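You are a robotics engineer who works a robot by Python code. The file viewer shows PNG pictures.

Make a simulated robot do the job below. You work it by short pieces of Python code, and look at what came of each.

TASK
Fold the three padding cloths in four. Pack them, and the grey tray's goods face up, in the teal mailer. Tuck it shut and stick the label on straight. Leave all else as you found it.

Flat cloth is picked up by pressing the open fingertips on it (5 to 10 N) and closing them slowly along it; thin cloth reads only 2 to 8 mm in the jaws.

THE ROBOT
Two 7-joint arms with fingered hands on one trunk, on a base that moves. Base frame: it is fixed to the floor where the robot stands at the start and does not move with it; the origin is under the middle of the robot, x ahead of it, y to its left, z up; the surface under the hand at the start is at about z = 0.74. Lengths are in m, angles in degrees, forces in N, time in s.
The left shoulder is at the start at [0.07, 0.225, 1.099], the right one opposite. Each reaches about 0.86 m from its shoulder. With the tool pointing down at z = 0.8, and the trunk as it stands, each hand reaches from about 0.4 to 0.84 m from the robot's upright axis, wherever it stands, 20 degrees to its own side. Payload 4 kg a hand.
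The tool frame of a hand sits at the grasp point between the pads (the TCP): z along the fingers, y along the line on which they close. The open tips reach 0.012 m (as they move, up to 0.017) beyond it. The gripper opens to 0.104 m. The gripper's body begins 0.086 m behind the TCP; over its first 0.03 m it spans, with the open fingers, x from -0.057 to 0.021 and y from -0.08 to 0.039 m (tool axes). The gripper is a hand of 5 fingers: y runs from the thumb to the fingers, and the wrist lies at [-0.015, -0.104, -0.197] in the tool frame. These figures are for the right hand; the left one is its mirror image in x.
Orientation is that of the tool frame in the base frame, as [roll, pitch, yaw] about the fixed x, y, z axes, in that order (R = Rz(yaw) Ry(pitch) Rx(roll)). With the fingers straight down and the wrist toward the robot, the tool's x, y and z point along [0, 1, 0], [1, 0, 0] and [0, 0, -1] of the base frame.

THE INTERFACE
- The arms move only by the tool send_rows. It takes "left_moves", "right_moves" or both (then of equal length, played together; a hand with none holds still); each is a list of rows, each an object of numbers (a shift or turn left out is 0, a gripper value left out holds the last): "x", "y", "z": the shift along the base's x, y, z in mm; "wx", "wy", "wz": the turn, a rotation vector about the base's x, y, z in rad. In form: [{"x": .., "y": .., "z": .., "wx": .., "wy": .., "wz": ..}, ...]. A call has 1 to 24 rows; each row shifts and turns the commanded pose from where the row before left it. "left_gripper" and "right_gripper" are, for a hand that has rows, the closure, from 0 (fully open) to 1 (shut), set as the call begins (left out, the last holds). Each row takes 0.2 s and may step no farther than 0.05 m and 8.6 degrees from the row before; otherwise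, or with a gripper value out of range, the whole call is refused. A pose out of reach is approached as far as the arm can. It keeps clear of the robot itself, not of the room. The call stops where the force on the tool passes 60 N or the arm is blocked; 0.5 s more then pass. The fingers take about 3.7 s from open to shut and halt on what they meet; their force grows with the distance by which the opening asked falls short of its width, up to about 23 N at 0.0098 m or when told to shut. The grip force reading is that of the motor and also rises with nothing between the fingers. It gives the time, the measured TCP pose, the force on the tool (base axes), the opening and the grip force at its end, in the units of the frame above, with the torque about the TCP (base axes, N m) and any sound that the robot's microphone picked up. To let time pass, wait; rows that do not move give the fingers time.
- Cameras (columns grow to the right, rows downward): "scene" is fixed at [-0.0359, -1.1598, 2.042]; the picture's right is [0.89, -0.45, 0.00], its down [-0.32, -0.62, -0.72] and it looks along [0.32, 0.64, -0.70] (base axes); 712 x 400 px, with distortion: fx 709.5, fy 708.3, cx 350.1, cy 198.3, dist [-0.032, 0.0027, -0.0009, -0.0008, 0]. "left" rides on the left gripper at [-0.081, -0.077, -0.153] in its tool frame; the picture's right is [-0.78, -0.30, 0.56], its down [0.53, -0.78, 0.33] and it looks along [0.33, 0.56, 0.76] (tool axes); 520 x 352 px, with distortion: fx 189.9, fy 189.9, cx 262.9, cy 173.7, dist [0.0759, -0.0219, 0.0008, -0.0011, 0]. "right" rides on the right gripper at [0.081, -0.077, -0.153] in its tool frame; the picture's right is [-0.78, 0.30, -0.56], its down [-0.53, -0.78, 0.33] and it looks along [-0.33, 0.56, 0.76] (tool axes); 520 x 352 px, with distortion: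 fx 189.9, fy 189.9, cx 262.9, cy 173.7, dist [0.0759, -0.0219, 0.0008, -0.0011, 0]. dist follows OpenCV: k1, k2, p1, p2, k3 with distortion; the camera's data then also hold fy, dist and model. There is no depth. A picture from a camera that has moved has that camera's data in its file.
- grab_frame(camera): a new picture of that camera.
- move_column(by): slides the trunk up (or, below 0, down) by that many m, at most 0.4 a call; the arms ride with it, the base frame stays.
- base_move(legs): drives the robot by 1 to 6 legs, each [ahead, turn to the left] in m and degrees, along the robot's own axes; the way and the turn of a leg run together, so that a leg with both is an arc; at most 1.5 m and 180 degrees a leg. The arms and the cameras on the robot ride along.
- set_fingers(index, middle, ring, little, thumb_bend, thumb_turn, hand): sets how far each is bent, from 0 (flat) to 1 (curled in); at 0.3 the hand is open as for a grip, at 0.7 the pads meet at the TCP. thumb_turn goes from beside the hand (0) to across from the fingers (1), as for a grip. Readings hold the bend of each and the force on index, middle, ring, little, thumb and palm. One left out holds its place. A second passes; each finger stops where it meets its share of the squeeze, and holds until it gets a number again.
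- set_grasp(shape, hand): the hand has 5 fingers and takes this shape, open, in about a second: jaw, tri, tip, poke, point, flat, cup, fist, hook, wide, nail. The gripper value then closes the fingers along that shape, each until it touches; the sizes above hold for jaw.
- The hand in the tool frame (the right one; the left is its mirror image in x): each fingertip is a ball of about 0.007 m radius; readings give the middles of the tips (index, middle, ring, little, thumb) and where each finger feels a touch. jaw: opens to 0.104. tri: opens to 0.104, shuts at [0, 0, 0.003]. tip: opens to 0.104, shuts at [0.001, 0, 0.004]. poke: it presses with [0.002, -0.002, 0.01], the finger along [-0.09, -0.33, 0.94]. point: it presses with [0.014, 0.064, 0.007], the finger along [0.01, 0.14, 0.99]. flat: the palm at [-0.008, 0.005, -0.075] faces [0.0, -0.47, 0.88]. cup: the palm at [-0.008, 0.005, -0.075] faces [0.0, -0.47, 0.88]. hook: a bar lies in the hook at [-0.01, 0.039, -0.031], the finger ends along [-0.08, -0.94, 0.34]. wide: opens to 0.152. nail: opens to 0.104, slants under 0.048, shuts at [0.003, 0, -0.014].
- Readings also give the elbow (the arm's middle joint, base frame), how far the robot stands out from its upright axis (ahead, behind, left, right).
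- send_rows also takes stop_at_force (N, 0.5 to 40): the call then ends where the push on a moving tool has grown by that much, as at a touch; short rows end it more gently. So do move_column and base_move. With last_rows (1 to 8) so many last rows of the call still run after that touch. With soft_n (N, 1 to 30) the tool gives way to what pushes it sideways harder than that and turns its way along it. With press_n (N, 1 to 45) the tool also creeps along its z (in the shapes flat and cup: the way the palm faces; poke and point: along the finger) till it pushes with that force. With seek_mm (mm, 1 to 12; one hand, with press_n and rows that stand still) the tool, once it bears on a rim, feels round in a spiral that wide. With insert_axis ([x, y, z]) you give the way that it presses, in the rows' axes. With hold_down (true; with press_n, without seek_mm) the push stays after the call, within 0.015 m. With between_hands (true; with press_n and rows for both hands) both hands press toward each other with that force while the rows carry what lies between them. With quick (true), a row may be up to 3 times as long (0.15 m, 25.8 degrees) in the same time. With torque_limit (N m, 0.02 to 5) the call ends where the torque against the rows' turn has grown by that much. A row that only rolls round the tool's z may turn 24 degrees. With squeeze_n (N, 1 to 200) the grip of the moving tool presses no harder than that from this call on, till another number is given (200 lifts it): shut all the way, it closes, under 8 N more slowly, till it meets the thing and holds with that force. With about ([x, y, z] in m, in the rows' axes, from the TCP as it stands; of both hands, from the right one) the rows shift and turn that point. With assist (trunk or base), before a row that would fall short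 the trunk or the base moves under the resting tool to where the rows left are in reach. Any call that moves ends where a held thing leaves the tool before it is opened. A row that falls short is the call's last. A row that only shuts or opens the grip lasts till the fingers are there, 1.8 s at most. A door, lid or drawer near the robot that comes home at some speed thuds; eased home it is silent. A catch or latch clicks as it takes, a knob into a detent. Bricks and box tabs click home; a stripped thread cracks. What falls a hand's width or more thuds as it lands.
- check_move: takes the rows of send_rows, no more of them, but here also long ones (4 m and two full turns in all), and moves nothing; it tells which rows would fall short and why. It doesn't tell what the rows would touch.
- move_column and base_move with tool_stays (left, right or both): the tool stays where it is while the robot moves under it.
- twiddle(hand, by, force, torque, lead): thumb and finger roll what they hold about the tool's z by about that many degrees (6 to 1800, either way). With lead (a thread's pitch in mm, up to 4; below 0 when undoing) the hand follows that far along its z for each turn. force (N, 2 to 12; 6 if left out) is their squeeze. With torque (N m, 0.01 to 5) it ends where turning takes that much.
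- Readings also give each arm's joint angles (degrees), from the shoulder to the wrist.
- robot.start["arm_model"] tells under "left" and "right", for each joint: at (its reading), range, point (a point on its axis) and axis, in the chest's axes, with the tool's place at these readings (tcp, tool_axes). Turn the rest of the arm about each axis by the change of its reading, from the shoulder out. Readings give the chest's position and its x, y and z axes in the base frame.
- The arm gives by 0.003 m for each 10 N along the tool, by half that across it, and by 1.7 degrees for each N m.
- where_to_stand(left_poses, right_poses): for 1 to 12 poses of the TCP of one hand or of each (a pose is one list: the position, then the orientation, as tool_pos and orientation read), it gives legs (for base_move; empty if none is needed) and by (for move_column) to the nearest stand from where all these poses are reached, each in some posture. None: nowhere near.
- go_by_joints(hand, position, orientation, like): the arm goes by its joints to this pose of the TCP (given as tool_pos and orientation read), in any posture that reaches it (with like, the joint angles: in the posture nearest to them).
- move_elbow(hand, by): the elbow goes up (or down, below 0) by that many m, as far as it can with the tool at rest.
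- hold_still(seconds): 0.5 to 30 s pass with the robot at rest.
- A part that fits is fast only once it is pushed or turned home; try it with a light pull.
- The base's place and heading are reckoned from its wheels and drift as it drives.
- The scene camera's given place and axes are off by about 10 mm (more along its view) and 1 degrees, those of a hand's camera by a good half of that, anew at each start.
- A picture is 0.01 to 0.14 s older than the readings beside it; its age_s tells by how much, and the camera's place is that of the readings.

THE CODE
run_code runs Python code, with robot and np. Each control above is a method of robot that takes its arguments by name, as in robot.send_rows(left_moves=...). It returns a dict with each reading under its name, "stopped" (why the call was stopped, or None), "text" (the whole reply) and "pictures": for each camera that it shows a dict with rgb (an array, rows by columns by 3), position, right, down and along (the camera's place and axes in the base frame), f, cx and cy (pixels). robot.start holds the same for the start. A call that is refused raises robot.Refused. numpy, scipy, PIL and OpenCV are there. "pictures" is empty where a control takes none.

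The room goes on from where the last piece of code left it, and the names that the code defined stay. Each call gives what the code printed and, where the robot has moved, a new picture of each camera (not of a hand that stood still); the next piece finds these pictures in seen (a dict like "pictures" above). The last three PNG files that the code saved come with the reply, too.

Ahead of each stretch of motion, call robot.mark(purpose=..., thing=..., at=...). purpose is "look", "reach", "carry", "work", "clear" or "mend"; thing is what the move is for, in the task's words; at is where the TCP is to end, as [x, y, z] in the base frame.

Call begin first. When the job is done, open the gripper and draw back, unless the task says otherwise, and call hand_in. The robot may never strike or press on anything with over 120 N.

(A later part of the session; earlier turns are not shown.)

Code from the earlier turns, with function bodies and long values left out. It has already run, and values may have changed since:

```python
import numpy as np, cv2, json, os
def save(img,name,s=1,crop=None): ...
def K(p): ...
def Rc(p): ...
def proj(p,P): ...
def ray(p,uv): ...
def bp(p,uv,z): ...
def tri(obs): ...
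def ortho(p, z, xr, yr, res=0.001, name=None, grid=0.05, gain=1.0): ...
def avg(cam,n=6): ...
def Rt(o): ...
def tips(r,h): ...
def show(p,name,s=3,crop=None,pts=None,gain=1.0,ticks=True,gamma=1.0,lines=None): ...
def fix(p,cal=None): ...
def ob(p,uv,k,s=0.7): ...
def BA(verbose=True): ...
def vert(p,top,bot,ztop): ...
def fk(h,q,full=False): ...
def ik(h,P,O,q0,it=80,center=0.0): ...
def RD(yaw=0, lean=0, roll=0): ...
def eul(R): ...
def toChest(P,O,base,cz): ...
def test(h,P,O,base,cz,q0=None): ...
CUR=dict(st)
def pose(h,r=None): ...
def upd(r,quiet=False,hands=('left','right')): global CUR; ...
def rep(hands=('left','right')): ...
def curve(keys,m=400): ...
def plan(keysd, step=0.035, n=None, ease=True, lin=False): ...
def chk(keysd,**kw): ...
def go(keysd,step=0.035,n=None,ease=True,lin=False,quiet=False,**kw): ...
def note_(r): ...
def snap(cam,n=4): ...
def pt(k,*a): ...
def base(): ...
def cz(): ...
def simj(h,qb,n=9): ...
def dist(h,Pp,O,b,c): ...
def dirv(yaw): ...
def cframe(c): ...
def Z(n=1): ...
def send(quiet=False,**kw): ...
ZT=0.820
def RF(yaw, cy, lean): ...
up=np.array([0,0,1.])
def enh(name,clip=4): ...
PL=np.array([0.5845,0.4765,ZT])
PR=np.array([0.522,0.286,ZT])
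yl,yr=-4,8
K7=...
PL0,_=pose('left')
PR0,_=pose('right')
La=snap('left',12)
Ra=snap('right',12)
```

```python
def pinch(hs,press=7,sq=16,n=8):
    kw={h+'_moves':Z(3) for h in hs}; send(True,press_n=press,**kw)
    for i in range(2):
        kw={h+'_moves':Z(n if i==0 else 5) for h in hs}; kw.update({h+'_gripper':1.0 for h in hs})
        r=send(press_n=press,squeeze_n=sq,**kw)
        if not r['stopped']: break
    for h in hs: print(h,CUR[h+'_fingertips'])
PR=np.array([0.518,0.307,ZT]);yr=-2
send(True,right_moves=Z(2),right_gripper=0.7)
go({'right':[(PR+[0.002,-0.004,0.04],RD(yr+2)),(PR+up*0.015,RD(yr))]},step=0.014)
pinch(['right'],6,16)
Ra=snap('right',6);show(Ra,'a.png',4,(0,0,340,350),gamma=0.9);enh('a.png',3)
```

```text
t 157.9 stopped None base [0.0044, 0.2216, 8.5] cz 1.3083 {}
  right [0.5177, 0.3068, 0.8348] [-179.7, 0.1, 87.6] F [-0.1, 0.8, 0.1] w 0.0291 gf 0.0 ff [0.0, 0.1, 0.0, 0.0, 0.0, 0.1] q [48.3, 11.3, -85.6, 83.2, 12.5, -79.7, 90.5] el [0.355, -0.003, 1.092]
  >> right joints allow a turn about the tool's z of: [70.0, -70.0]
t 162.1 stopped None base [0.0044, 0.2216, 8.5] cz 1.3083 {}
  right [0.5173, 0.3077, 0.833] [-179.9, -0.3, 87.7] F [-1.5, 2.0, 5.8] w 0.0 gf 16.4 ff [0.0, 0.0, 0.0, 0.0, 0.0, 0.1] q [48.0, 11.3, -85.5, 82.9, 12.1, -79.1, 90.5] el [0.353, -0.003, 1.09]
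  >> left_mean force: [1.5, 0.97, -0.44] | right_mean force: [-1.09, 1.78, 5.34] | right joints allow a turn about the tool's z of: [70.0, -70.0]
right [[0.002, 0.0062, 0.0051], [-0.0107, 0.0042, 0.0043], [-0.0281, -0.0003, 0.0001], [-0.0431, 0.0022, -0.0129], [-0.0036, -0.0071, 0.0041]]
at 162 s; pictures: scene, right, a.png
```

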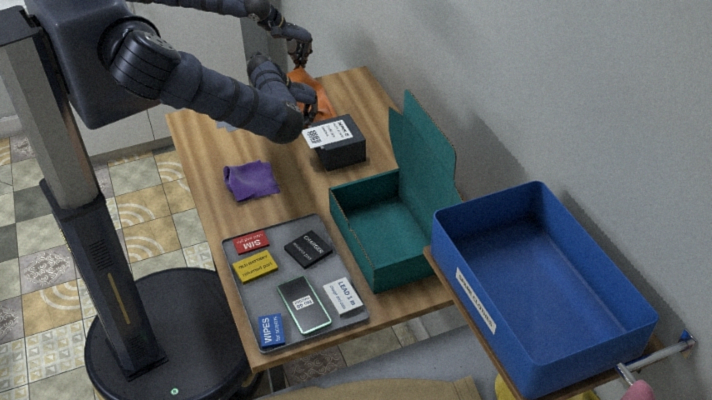

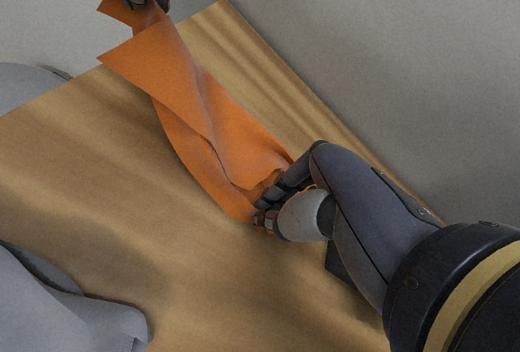

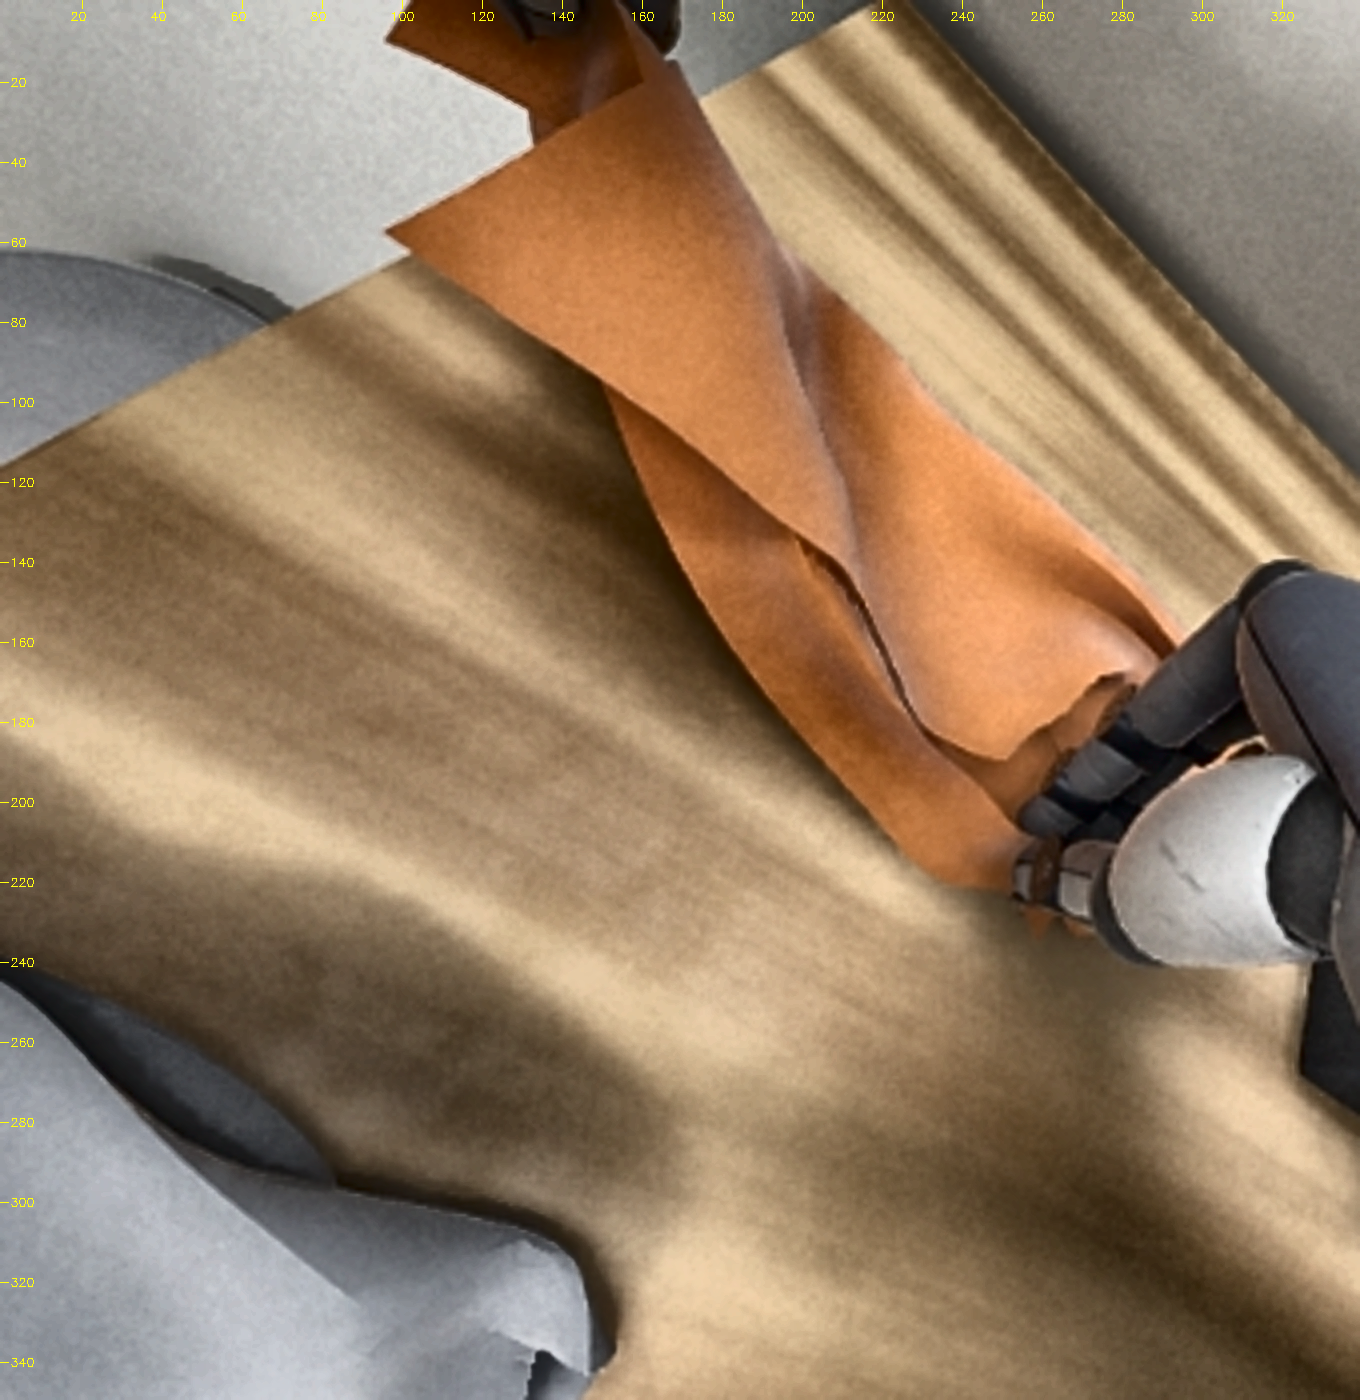

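```python
K8={'left':[((0.584,0.466,0.905),RD(-8)),((0.582,0.455,0.97),RD(-17)),((0.585,0.445,1.04),RD(-22,-8))],'right':[((0.522,0.292,0.88),RD(0)),((0.538,0.268,0.965),RD(1)),((0.550,0.255,1.04),RD(2,-8))]}
chk(K8)
r=go(K8,step=0.022)
Ra=snap('right',6);La=snap('left',6);Sa=snap('scene',6)
show(Ra,'a.png',4,(0,0,340,350),gamma=0.8);show(La,'b.png',4,(180,0,520,350),gamma=0.8);show(Sa,'c.png',8,(250,0,390,140),gamma=0.8)
```

```text
8 rows: every row is in reach
left fingertips at the last pose, as now bent (base frame): [[0.588, 0.437, 1.035], [0.592, 0.453, 1.036], [0.597, 0.471, 1.04], [0.602, 0.484, 1.052], [0.581, 0.448, 1.035]]
right fingertips at the last pose, as now bent (base frame): [[0.557, 0.256, 1.032], [0.555, 0.243, 1.033], [0.551, 0.226, 1.036], [0.552, 0.211, 1.05], [0.544, 0.251, 1.031]]
t 164.8 stopped None base [0.0044, 0.2216, 8.5] cz 1.3091 {}
  left [0.5857, 0.4447, 1.0392] [172.3, 0.3, 68.0] F [-0.5, -0.6, -1.3] w 0.0 gf 12.3 ff [0.0, 0.0, 0.0, 0.1, 0.0, 0.1] q [61.1, 44.5, -66.3, 99.7, 53.8, -53.8, 24.4] el [0.227, 0.7, 1.196]
  right [0.5503, 0.2544, 1.0363] [172.2, 0.2, 91.9] F [-0.1, 2.0, -2.0] w 0.0 gf 15.9 ff [0.0, 0.1, 0.1, 0.0, 0.1, 0.1] q [62.9, 24.4, -76.3, 110.0, 22.3, -95.0, 81.0] el [0.396, -0.071, 1.173]
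  >> left joints allow a turn about the tool's z of: [170.0, -160.0] | right joints allow a turn about the tool's z of: [90.0, -240.0]
at 167 s; pictures: scene, right, left, a.png, b.png, c.png
```

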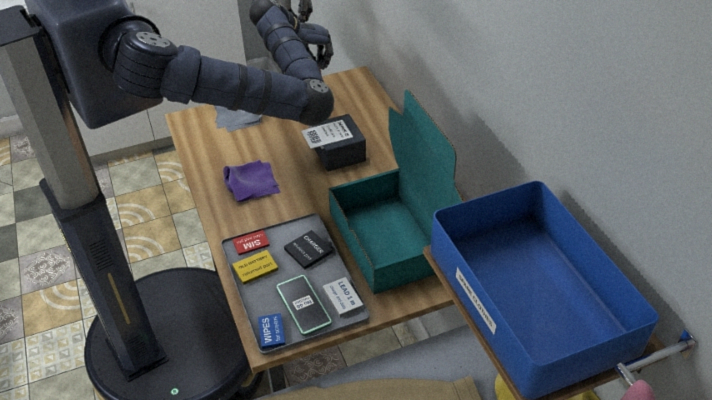

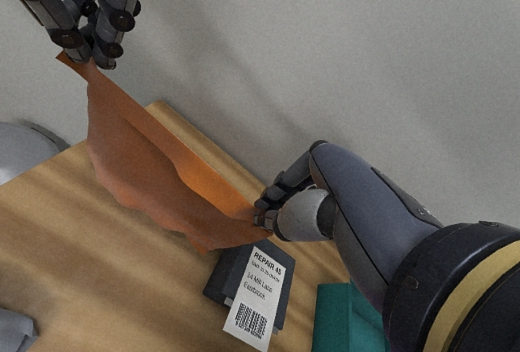

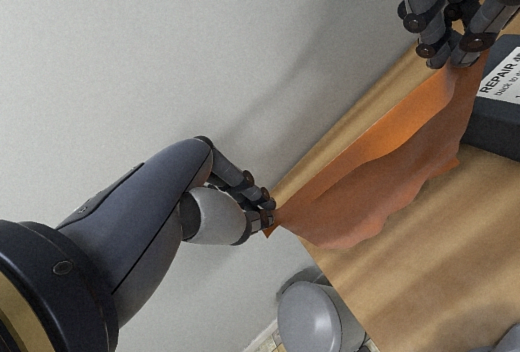

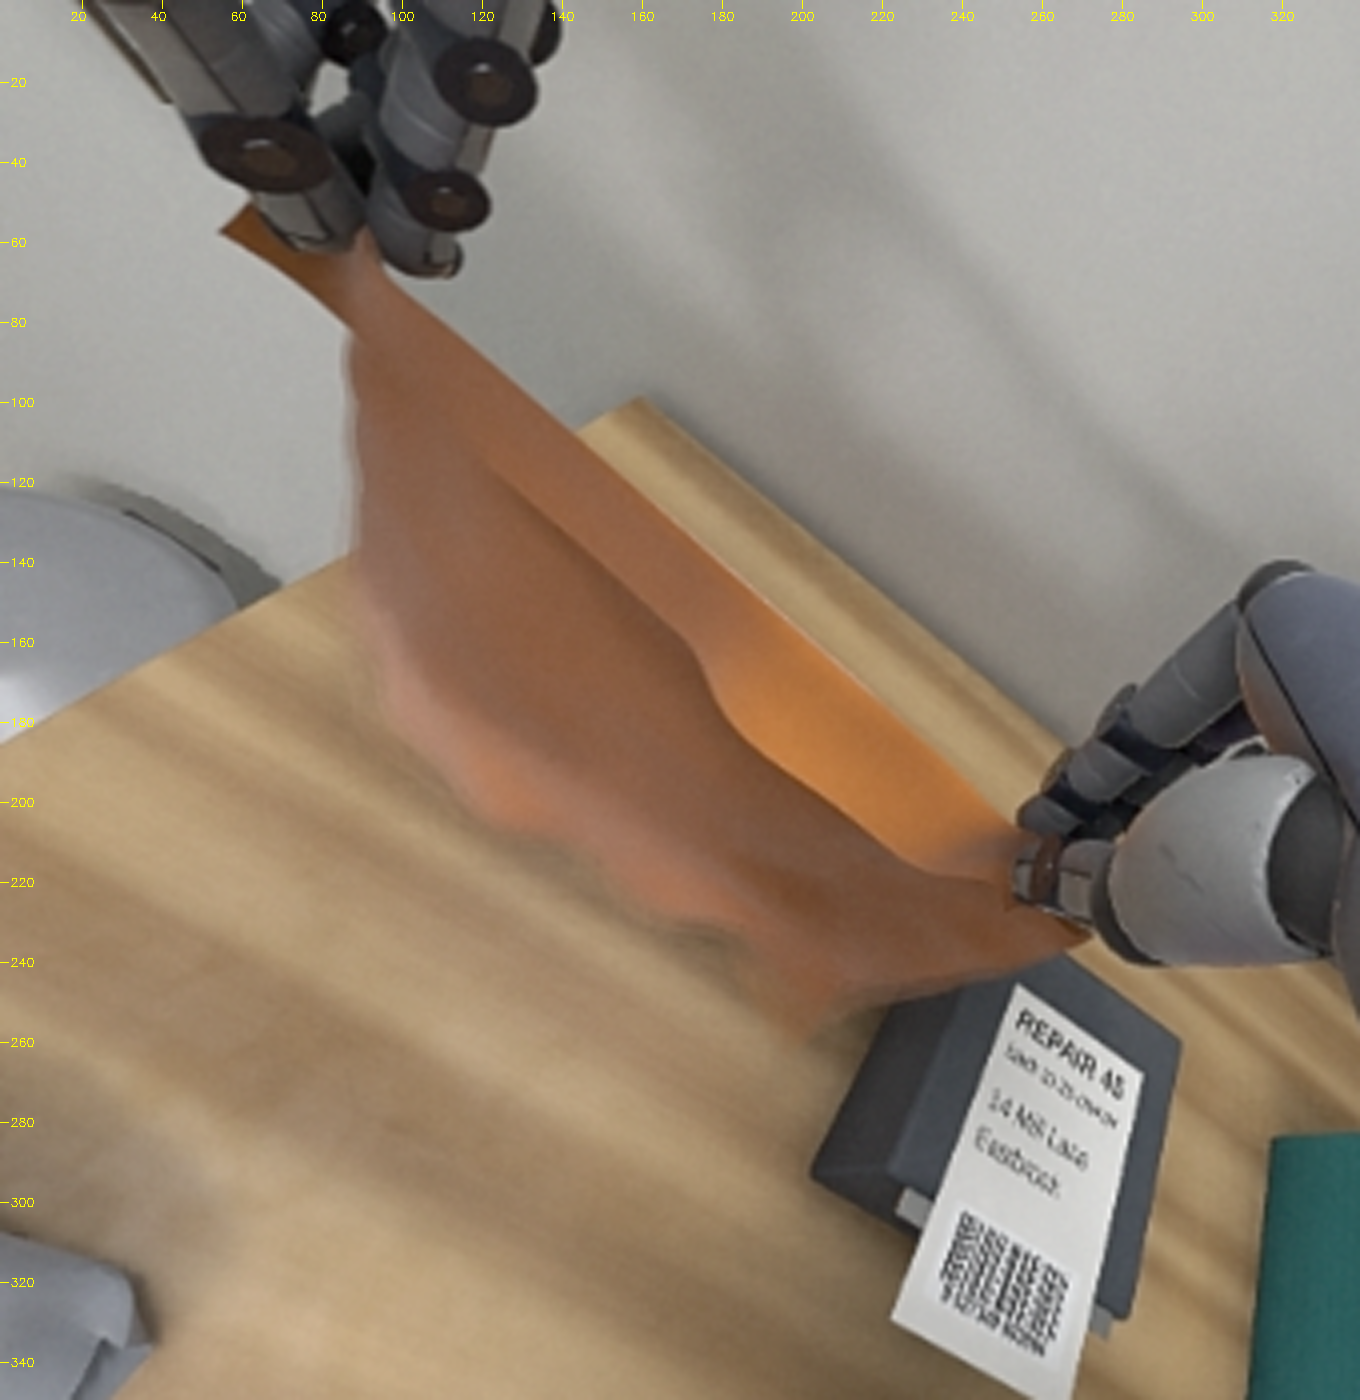

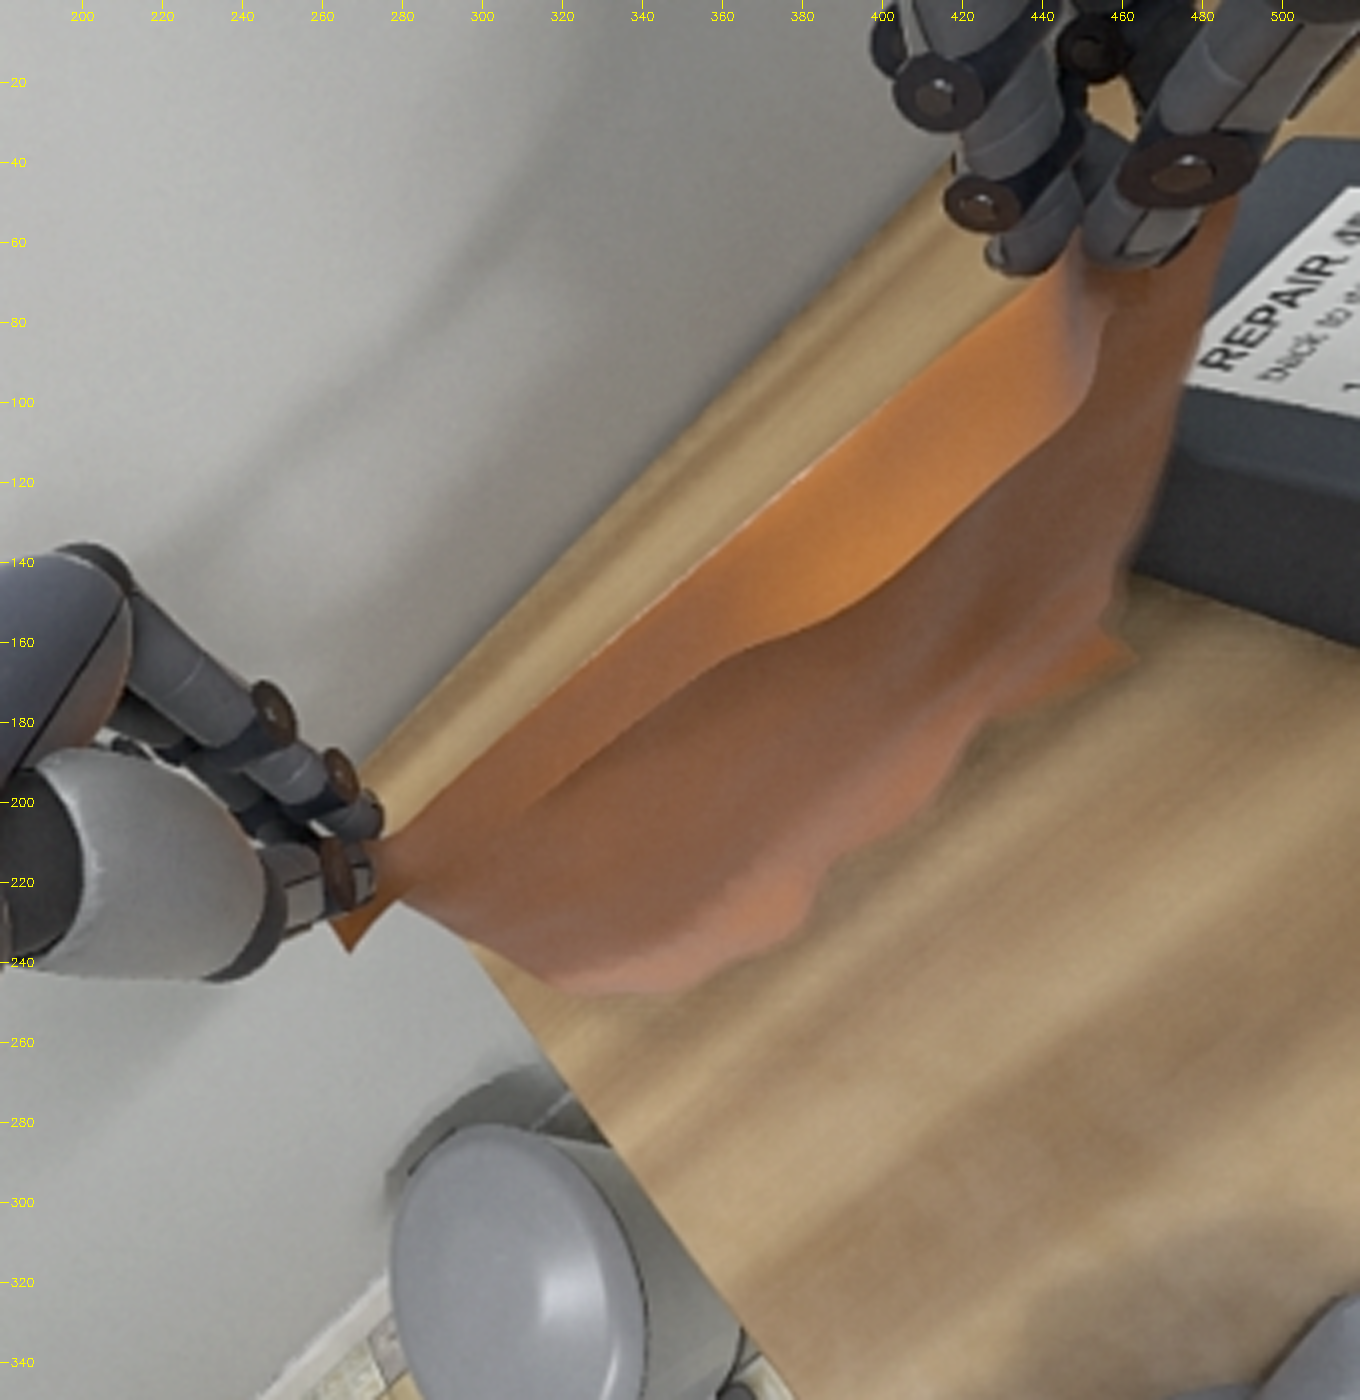

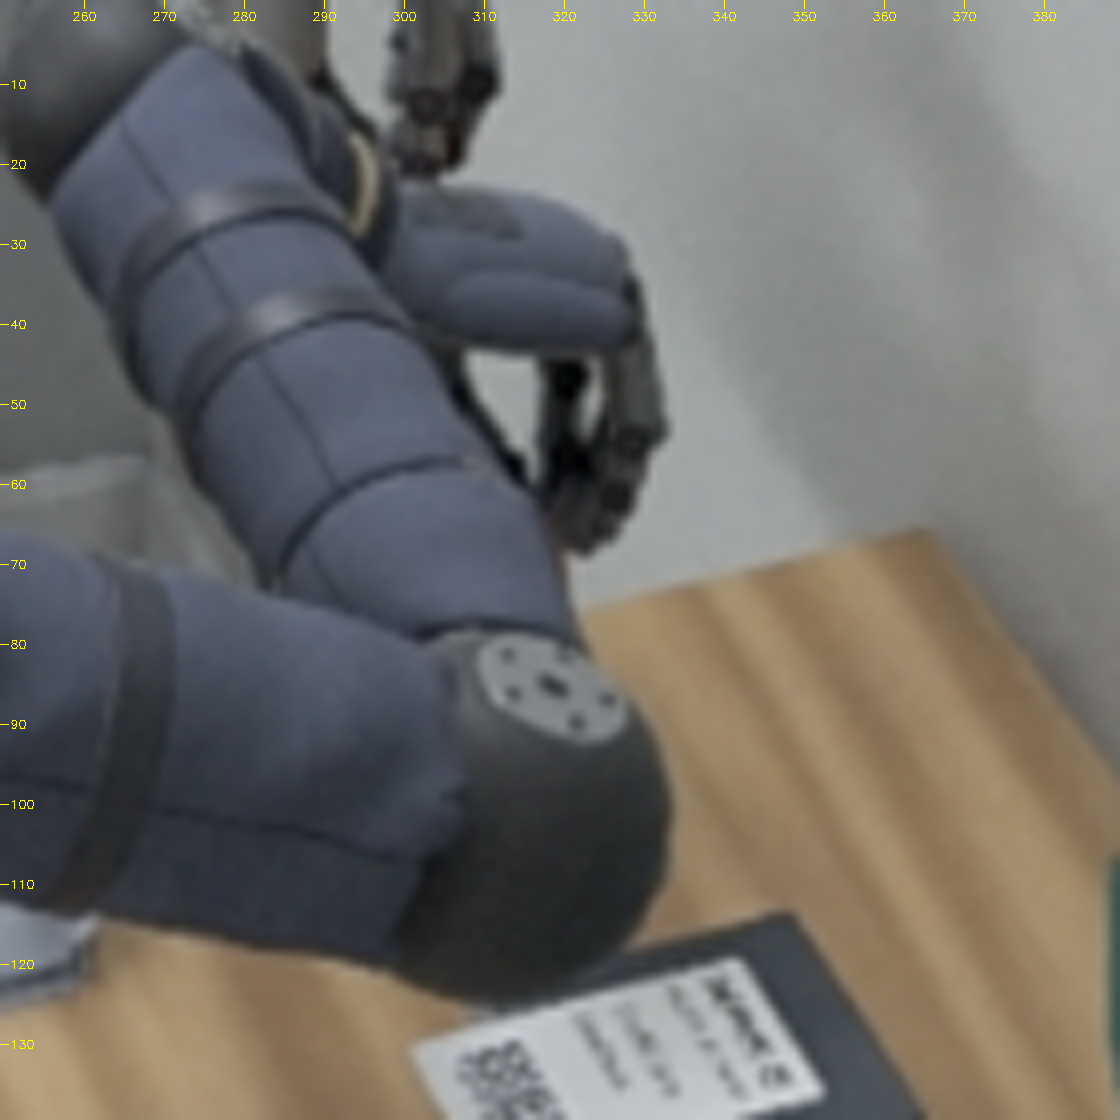

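```python
cy=-10.5;u2=dirv(cy);v2=dirv(cy+90);yl,yr=-22,2
BR=np.array([0.466,0.276,ZT]);BL=BR+v2*0.195
ks=[(0.04,0.243,-8),(0.0,0.24,-8),(0.02,0.205,-6),(0.07,0.163,-3),(0.12,0.125,0),(0.155,0.10,0)]
K9={'left':[(BL+u2*a+up*b,RF(yl,cy,l)) for a,b,l in ks],'right':[(BR+u2*a+up*b,RF(yr,cy,l)) for a,b,l in ks]}
chk(K9,step=0.02)
robot.mark(purpose='work',thing='orange padding cloth',at=[0.51,0.268,0.84])
go(K9,step=0.02)
Ra=snap('right',6);La=snap('left',6)
ortho(fix(Ra),ZT+.002,(0.42,0.68),(0.18,0.52),0.0003,'a.png',grid=0.02);enh('a.png',2)
ortho(fix(La),ZT+.002,(0.42,0.68),(0.18,0.52),0.0003,'b.png',grid=0.02);enh('b.png',2)
```

```text
17 rows: every row is in reach
left fingertips at the last pose, as now bent (base frame): [[0.655, 0.432, 0.915], [0.66, 0.448, 0.916], [0.665, 0.466, 0.92], [0.672, 0.478, 0.933], [0.648, 0.443, 0.916]]
right fingertips at the last pose, as now bent (base frame): [[0.624, 0.25, 0.915], [0.623, 0.237, 0.916], [0.619, 0.22, 0.92], [0.622, 0.205, 0.933], [0.611, 0.245, 0.916]]
t 170.7 stopped None base [0.0044, 0.2216, 8.5] cz 1.309 {}
  left [0.6538, 0.4393, 0.9203] [179.7, -0.5, 67.9] F [1.4, -0.6, -0.2] w 0.0 gf 11.4 ff [0.0, 0.0, 0.0, 0.0, 0.0, 0.0] q [59.8, 27.1, -71.2, 66.8, 58.0, -46.3, 8.9] el [0.283, 0.622, 1.163]
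  right [0.6184, 0.2479, 0.9203] [179.9, 0.0, 92.2] F [0.1, 0.9, -1.2] w 0.0 gf 15.5 ff [0.0, 0.0, 0.0, 0.0, 0.1, 0.0] q [57.9, 20.8, -77.6, 83.8, 25.1, -73.4, 72.9] el [0.386, -0.053, 1.145]
  >> left joints allow a turn about the tool's z of: [50.0, -110.0] | right joints allow a turn about the tool's z of: [90.0, -120.0]
at 171 s; pictures: scene, right, left, a.png, b.png
```

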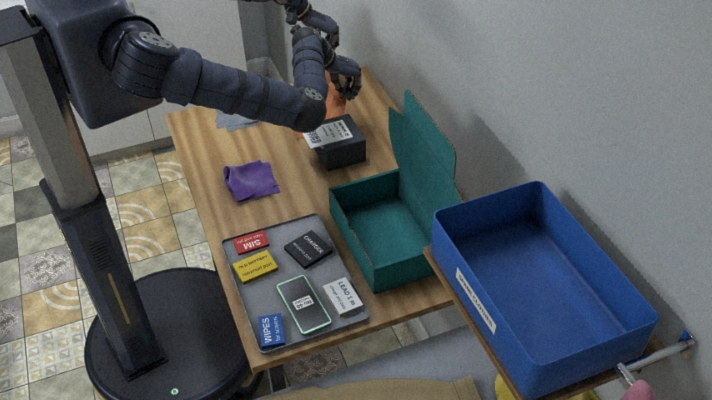

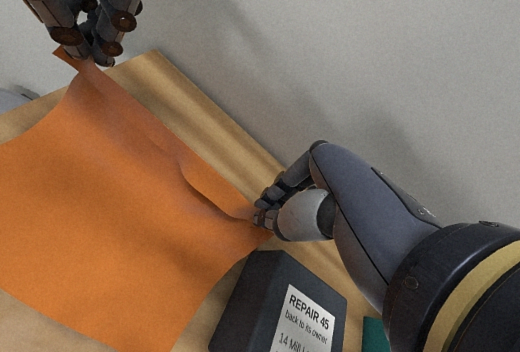

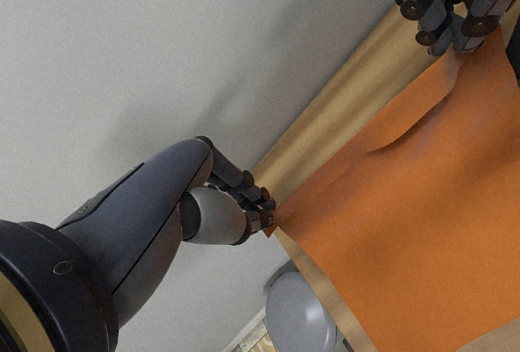

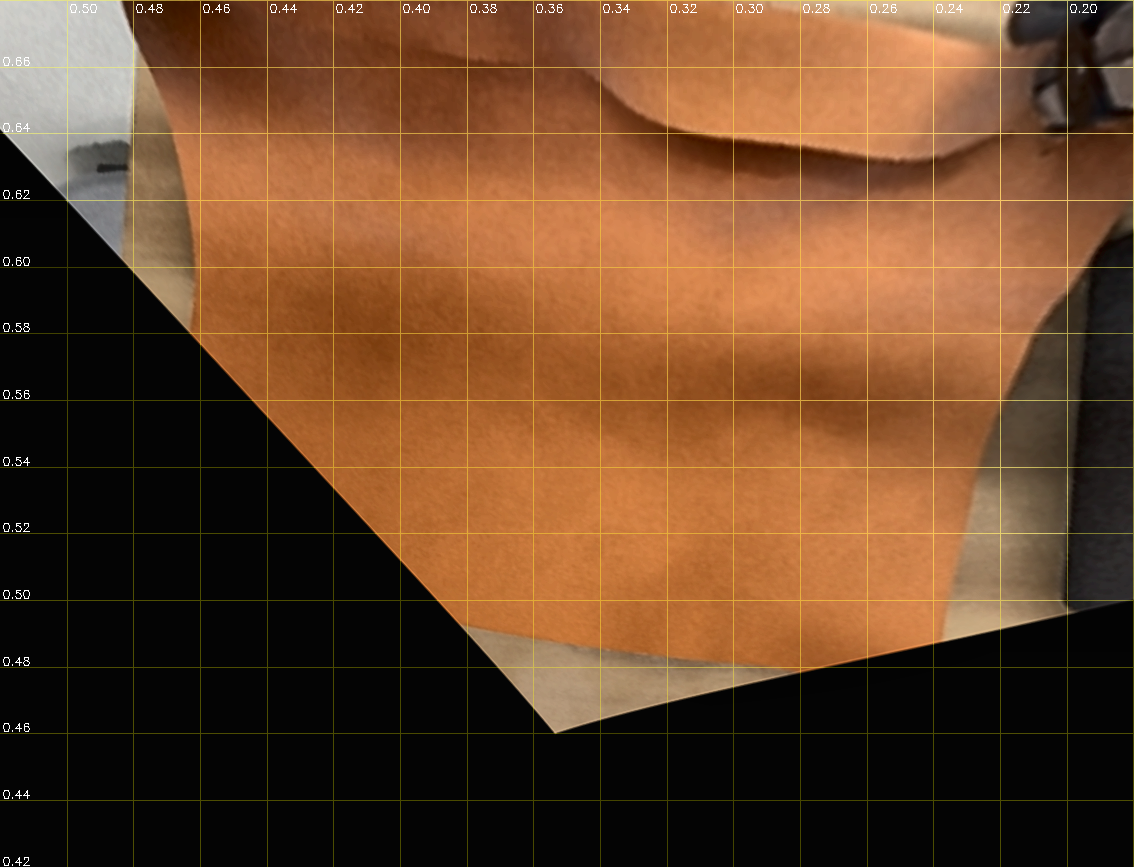

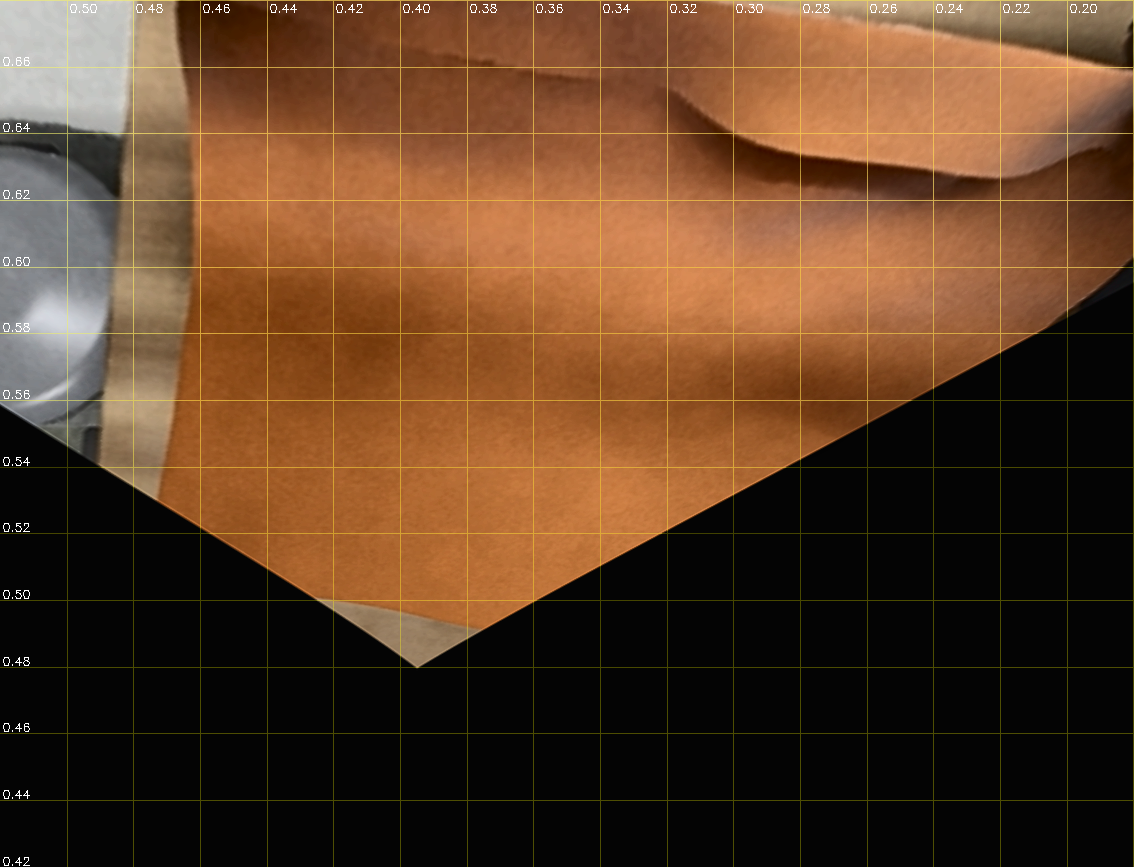

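```python
BR2=BR-v2*0.003;BL2=BL-v2*0.005
ks=[(0.142,0.082,0,0),(0.105,0.072,-2,3),(0.065,0.052,-4,7),(0.034,0.021,-5,9)]
K9={'left':[(BL2+u2*a+up*b,RF(yl,cy,l)) for a,b,l,y in ks],'right':[(BR2+u2*a+up*b,RF(yr+y,cy,l)) for a,b,l,y in ks]}
go(K9,step=0.016)
Ra=snap('right',6);La=snap('left',6)
ortho(fix(Ra),ZT+.004,(0.42,0.68),(0.18,0.52),0.0003,'a.png',grid=0.02);enh('a.png',3)
ortho(fix(La),ZT+.004,(0.42,0.68),(0.18,0.52),0.0003,'b.png',grid=0.02);enh('b.png',3)
```

```text
t 173.2 stopped None base [0.0044, 0.2216, 8.5] cz 1.3084 {}
  left [0.534, 0.4567, 0.8407] [174.9, -0.8, 68.1] F [1.1, 0.2, 0.2] w 0.0 gf 12.2 ff [0.0, 0.1, 0.1, 0.1, 0.0, 0.1] q [41.1, 42.4, -70.6, 90.1, 35.2, -35.7, 27.6] el [0.182, 0.683, 1.12]
  right [0.4991, 0.2672, 0.8406] [175.3, 1.8, 100.9] F [1.3, 1.6, -0.5] w 0.0 gf 15.8 ff [0.1, 0.0, 0.0, 0.0, 0.0, 0.1] q [46.6, 22.2, -88.6, 96.6, 5.7, -74.2, 84.1] el [0.346, -0.066, 1.094]
  >> left joints allow a turn about the tool's z of: [20.0, -190.0] | right joints allow a turn about the tool's z of: [120.0, -70.0]
at 173 s; pictures: scene, right, left, a.png, b.png
```

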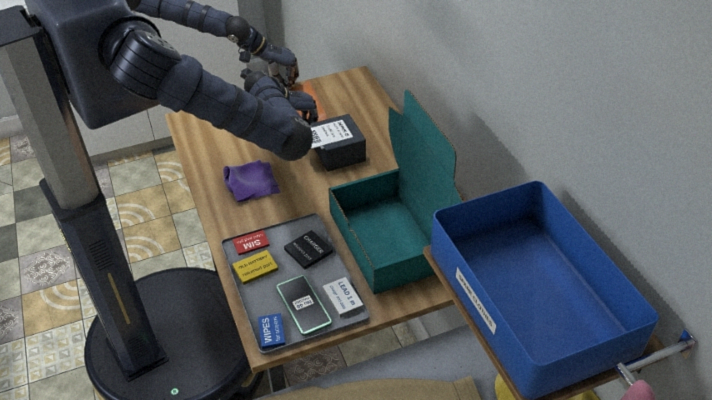

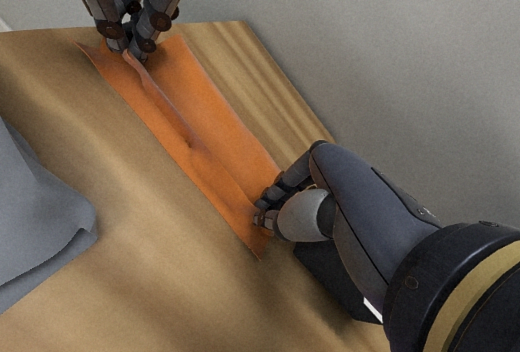

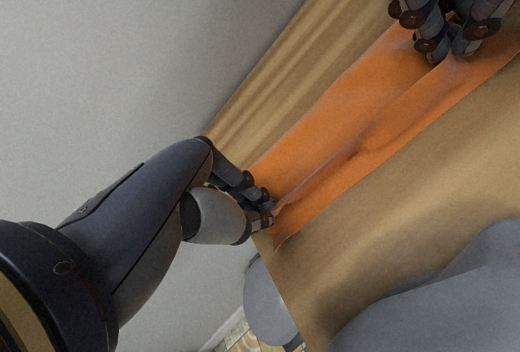

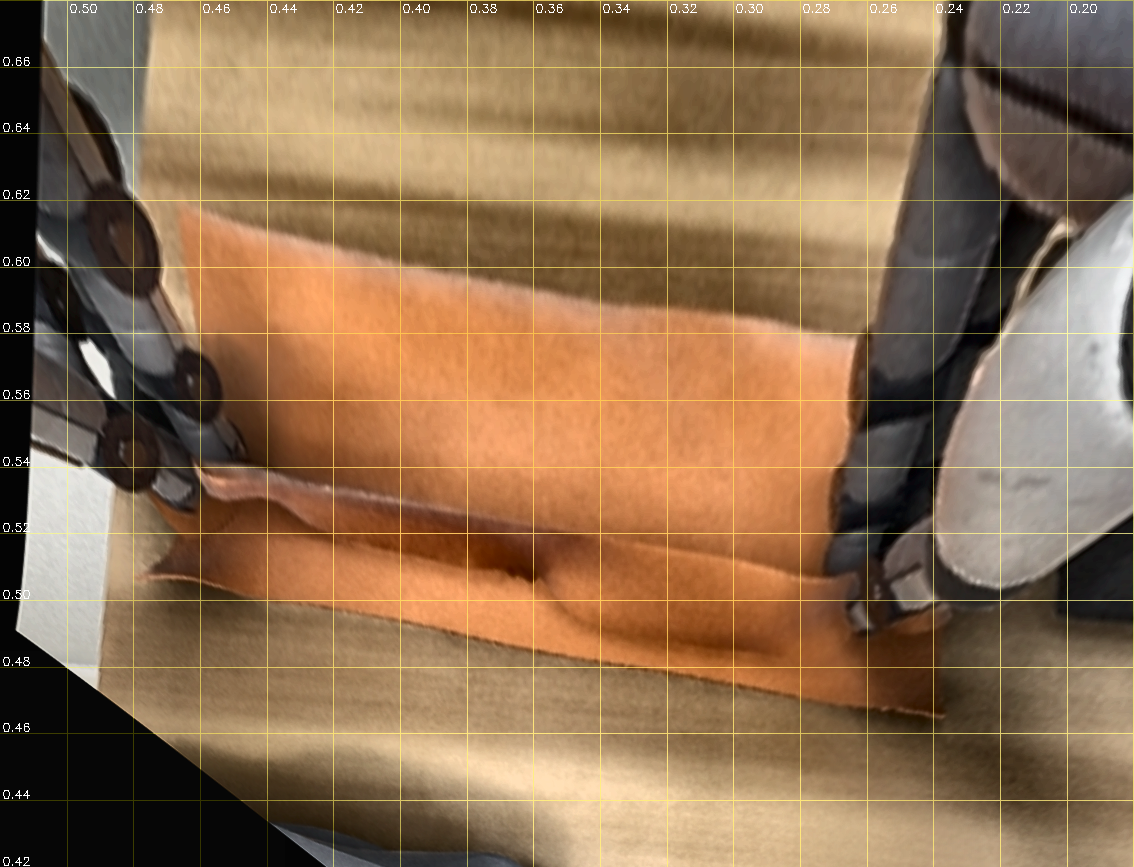

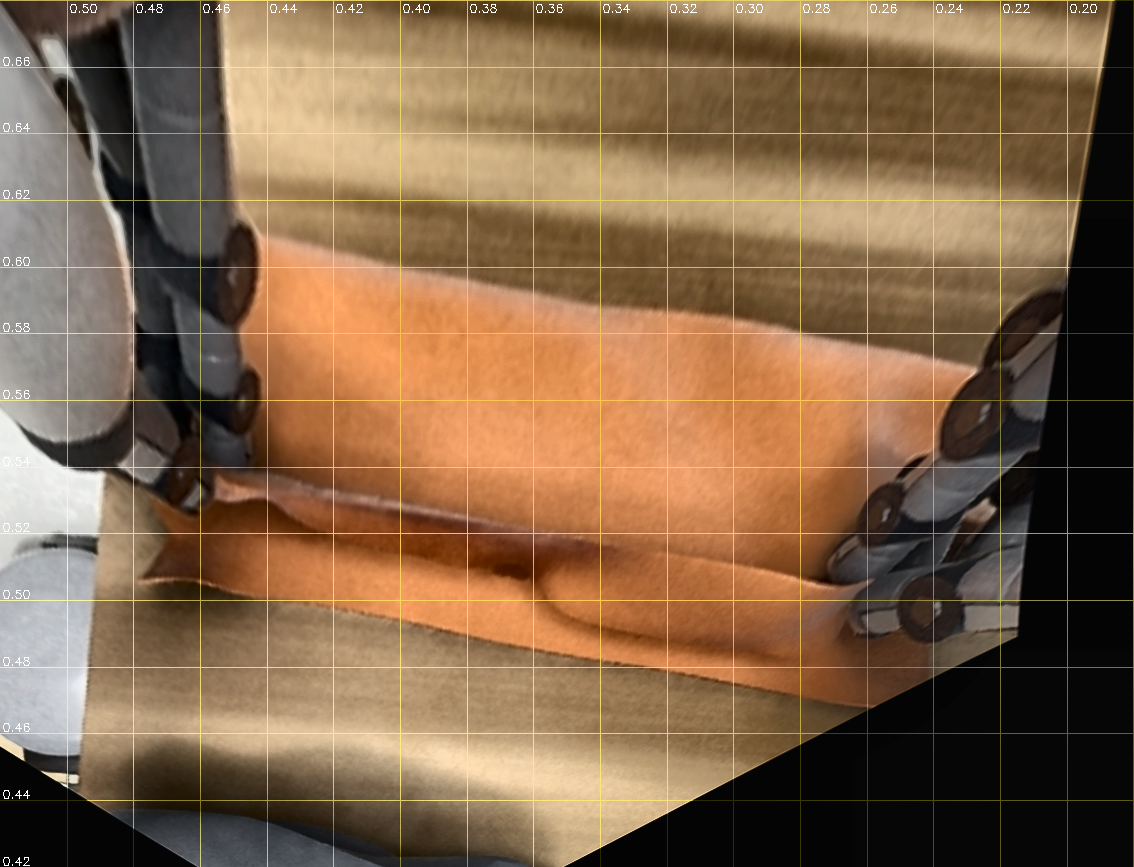

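```python
robot.mark(purpose='clear',thing='orange padding cloth',at=[0.52,0.28,0.92])
rows=[dict(z=-2,x=-1),dict(z=-1,x=-1)]+Z(4)
send(True,left_moves=rows,right_moves=rows,left_gripper=0.6,right_gripper=0.6)
PL0,_=pose('left');PR0,_=pose('right')
go({'left':[(PL0+up*0.04,RF(yl,cy,-5)),((0.545,0.425,0.91),RD(-62))],'right':[(PR0+up*0.045,RF(yr+9,cy,-5)),((0.47,0.215,0.955),RD(18))]},step=0.03)
Ra=snap('right',6);La=snap('left',6)
ortho(fix(Ra),ZT+.004,(0.42,0.68),(0.18,0.52),0.0003,'a.png',grid=0.02);enh('a.png',3)
ortho(fix(La),ZT+.004,(0.42,0.68),(0.18,0.52),0.0003,'b.png',grid=0.02);enh('b.png',3)
```

```text
t 177.2 stopped None base [0.0044, 0.2216, 8.5] cz 1.3091 {}
  left [0.5448, 0.4246, 0.9101] [180.0, 0.2, 27.9] F [0.3, 1.4, -1.2] w 0.0429 gf 0.2 ff [0.0, 0.0, 0.0, 0.0, 0.0, 0.0] q [59.7, 38.5, -78.2, 80.1, 91.4, -47.8, -40.1] el [0.246, 0.673, 1.176]
  right [0.4698, 0.2153, 0.9551] [179.7, -0.2, 107.9] F [0.4, 1.0, 0.3] w 0.0413 gf 0.2 ff [0.0, 0.0, 0.0, 0.0, 0.0, 0.0] q [54.7, 37.0, -82.5, 120.9, 23.0, -80.5, 74.4] el [0.355, -0.142, 1.152]
  >> left joints allow a turn about the tool's z of: [100.0, -210.0] | right joints allow a turn about the tool's z of: [100.0, -230.0]
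at 177 s; pictures: scene, right, left, a.png, b.png
```

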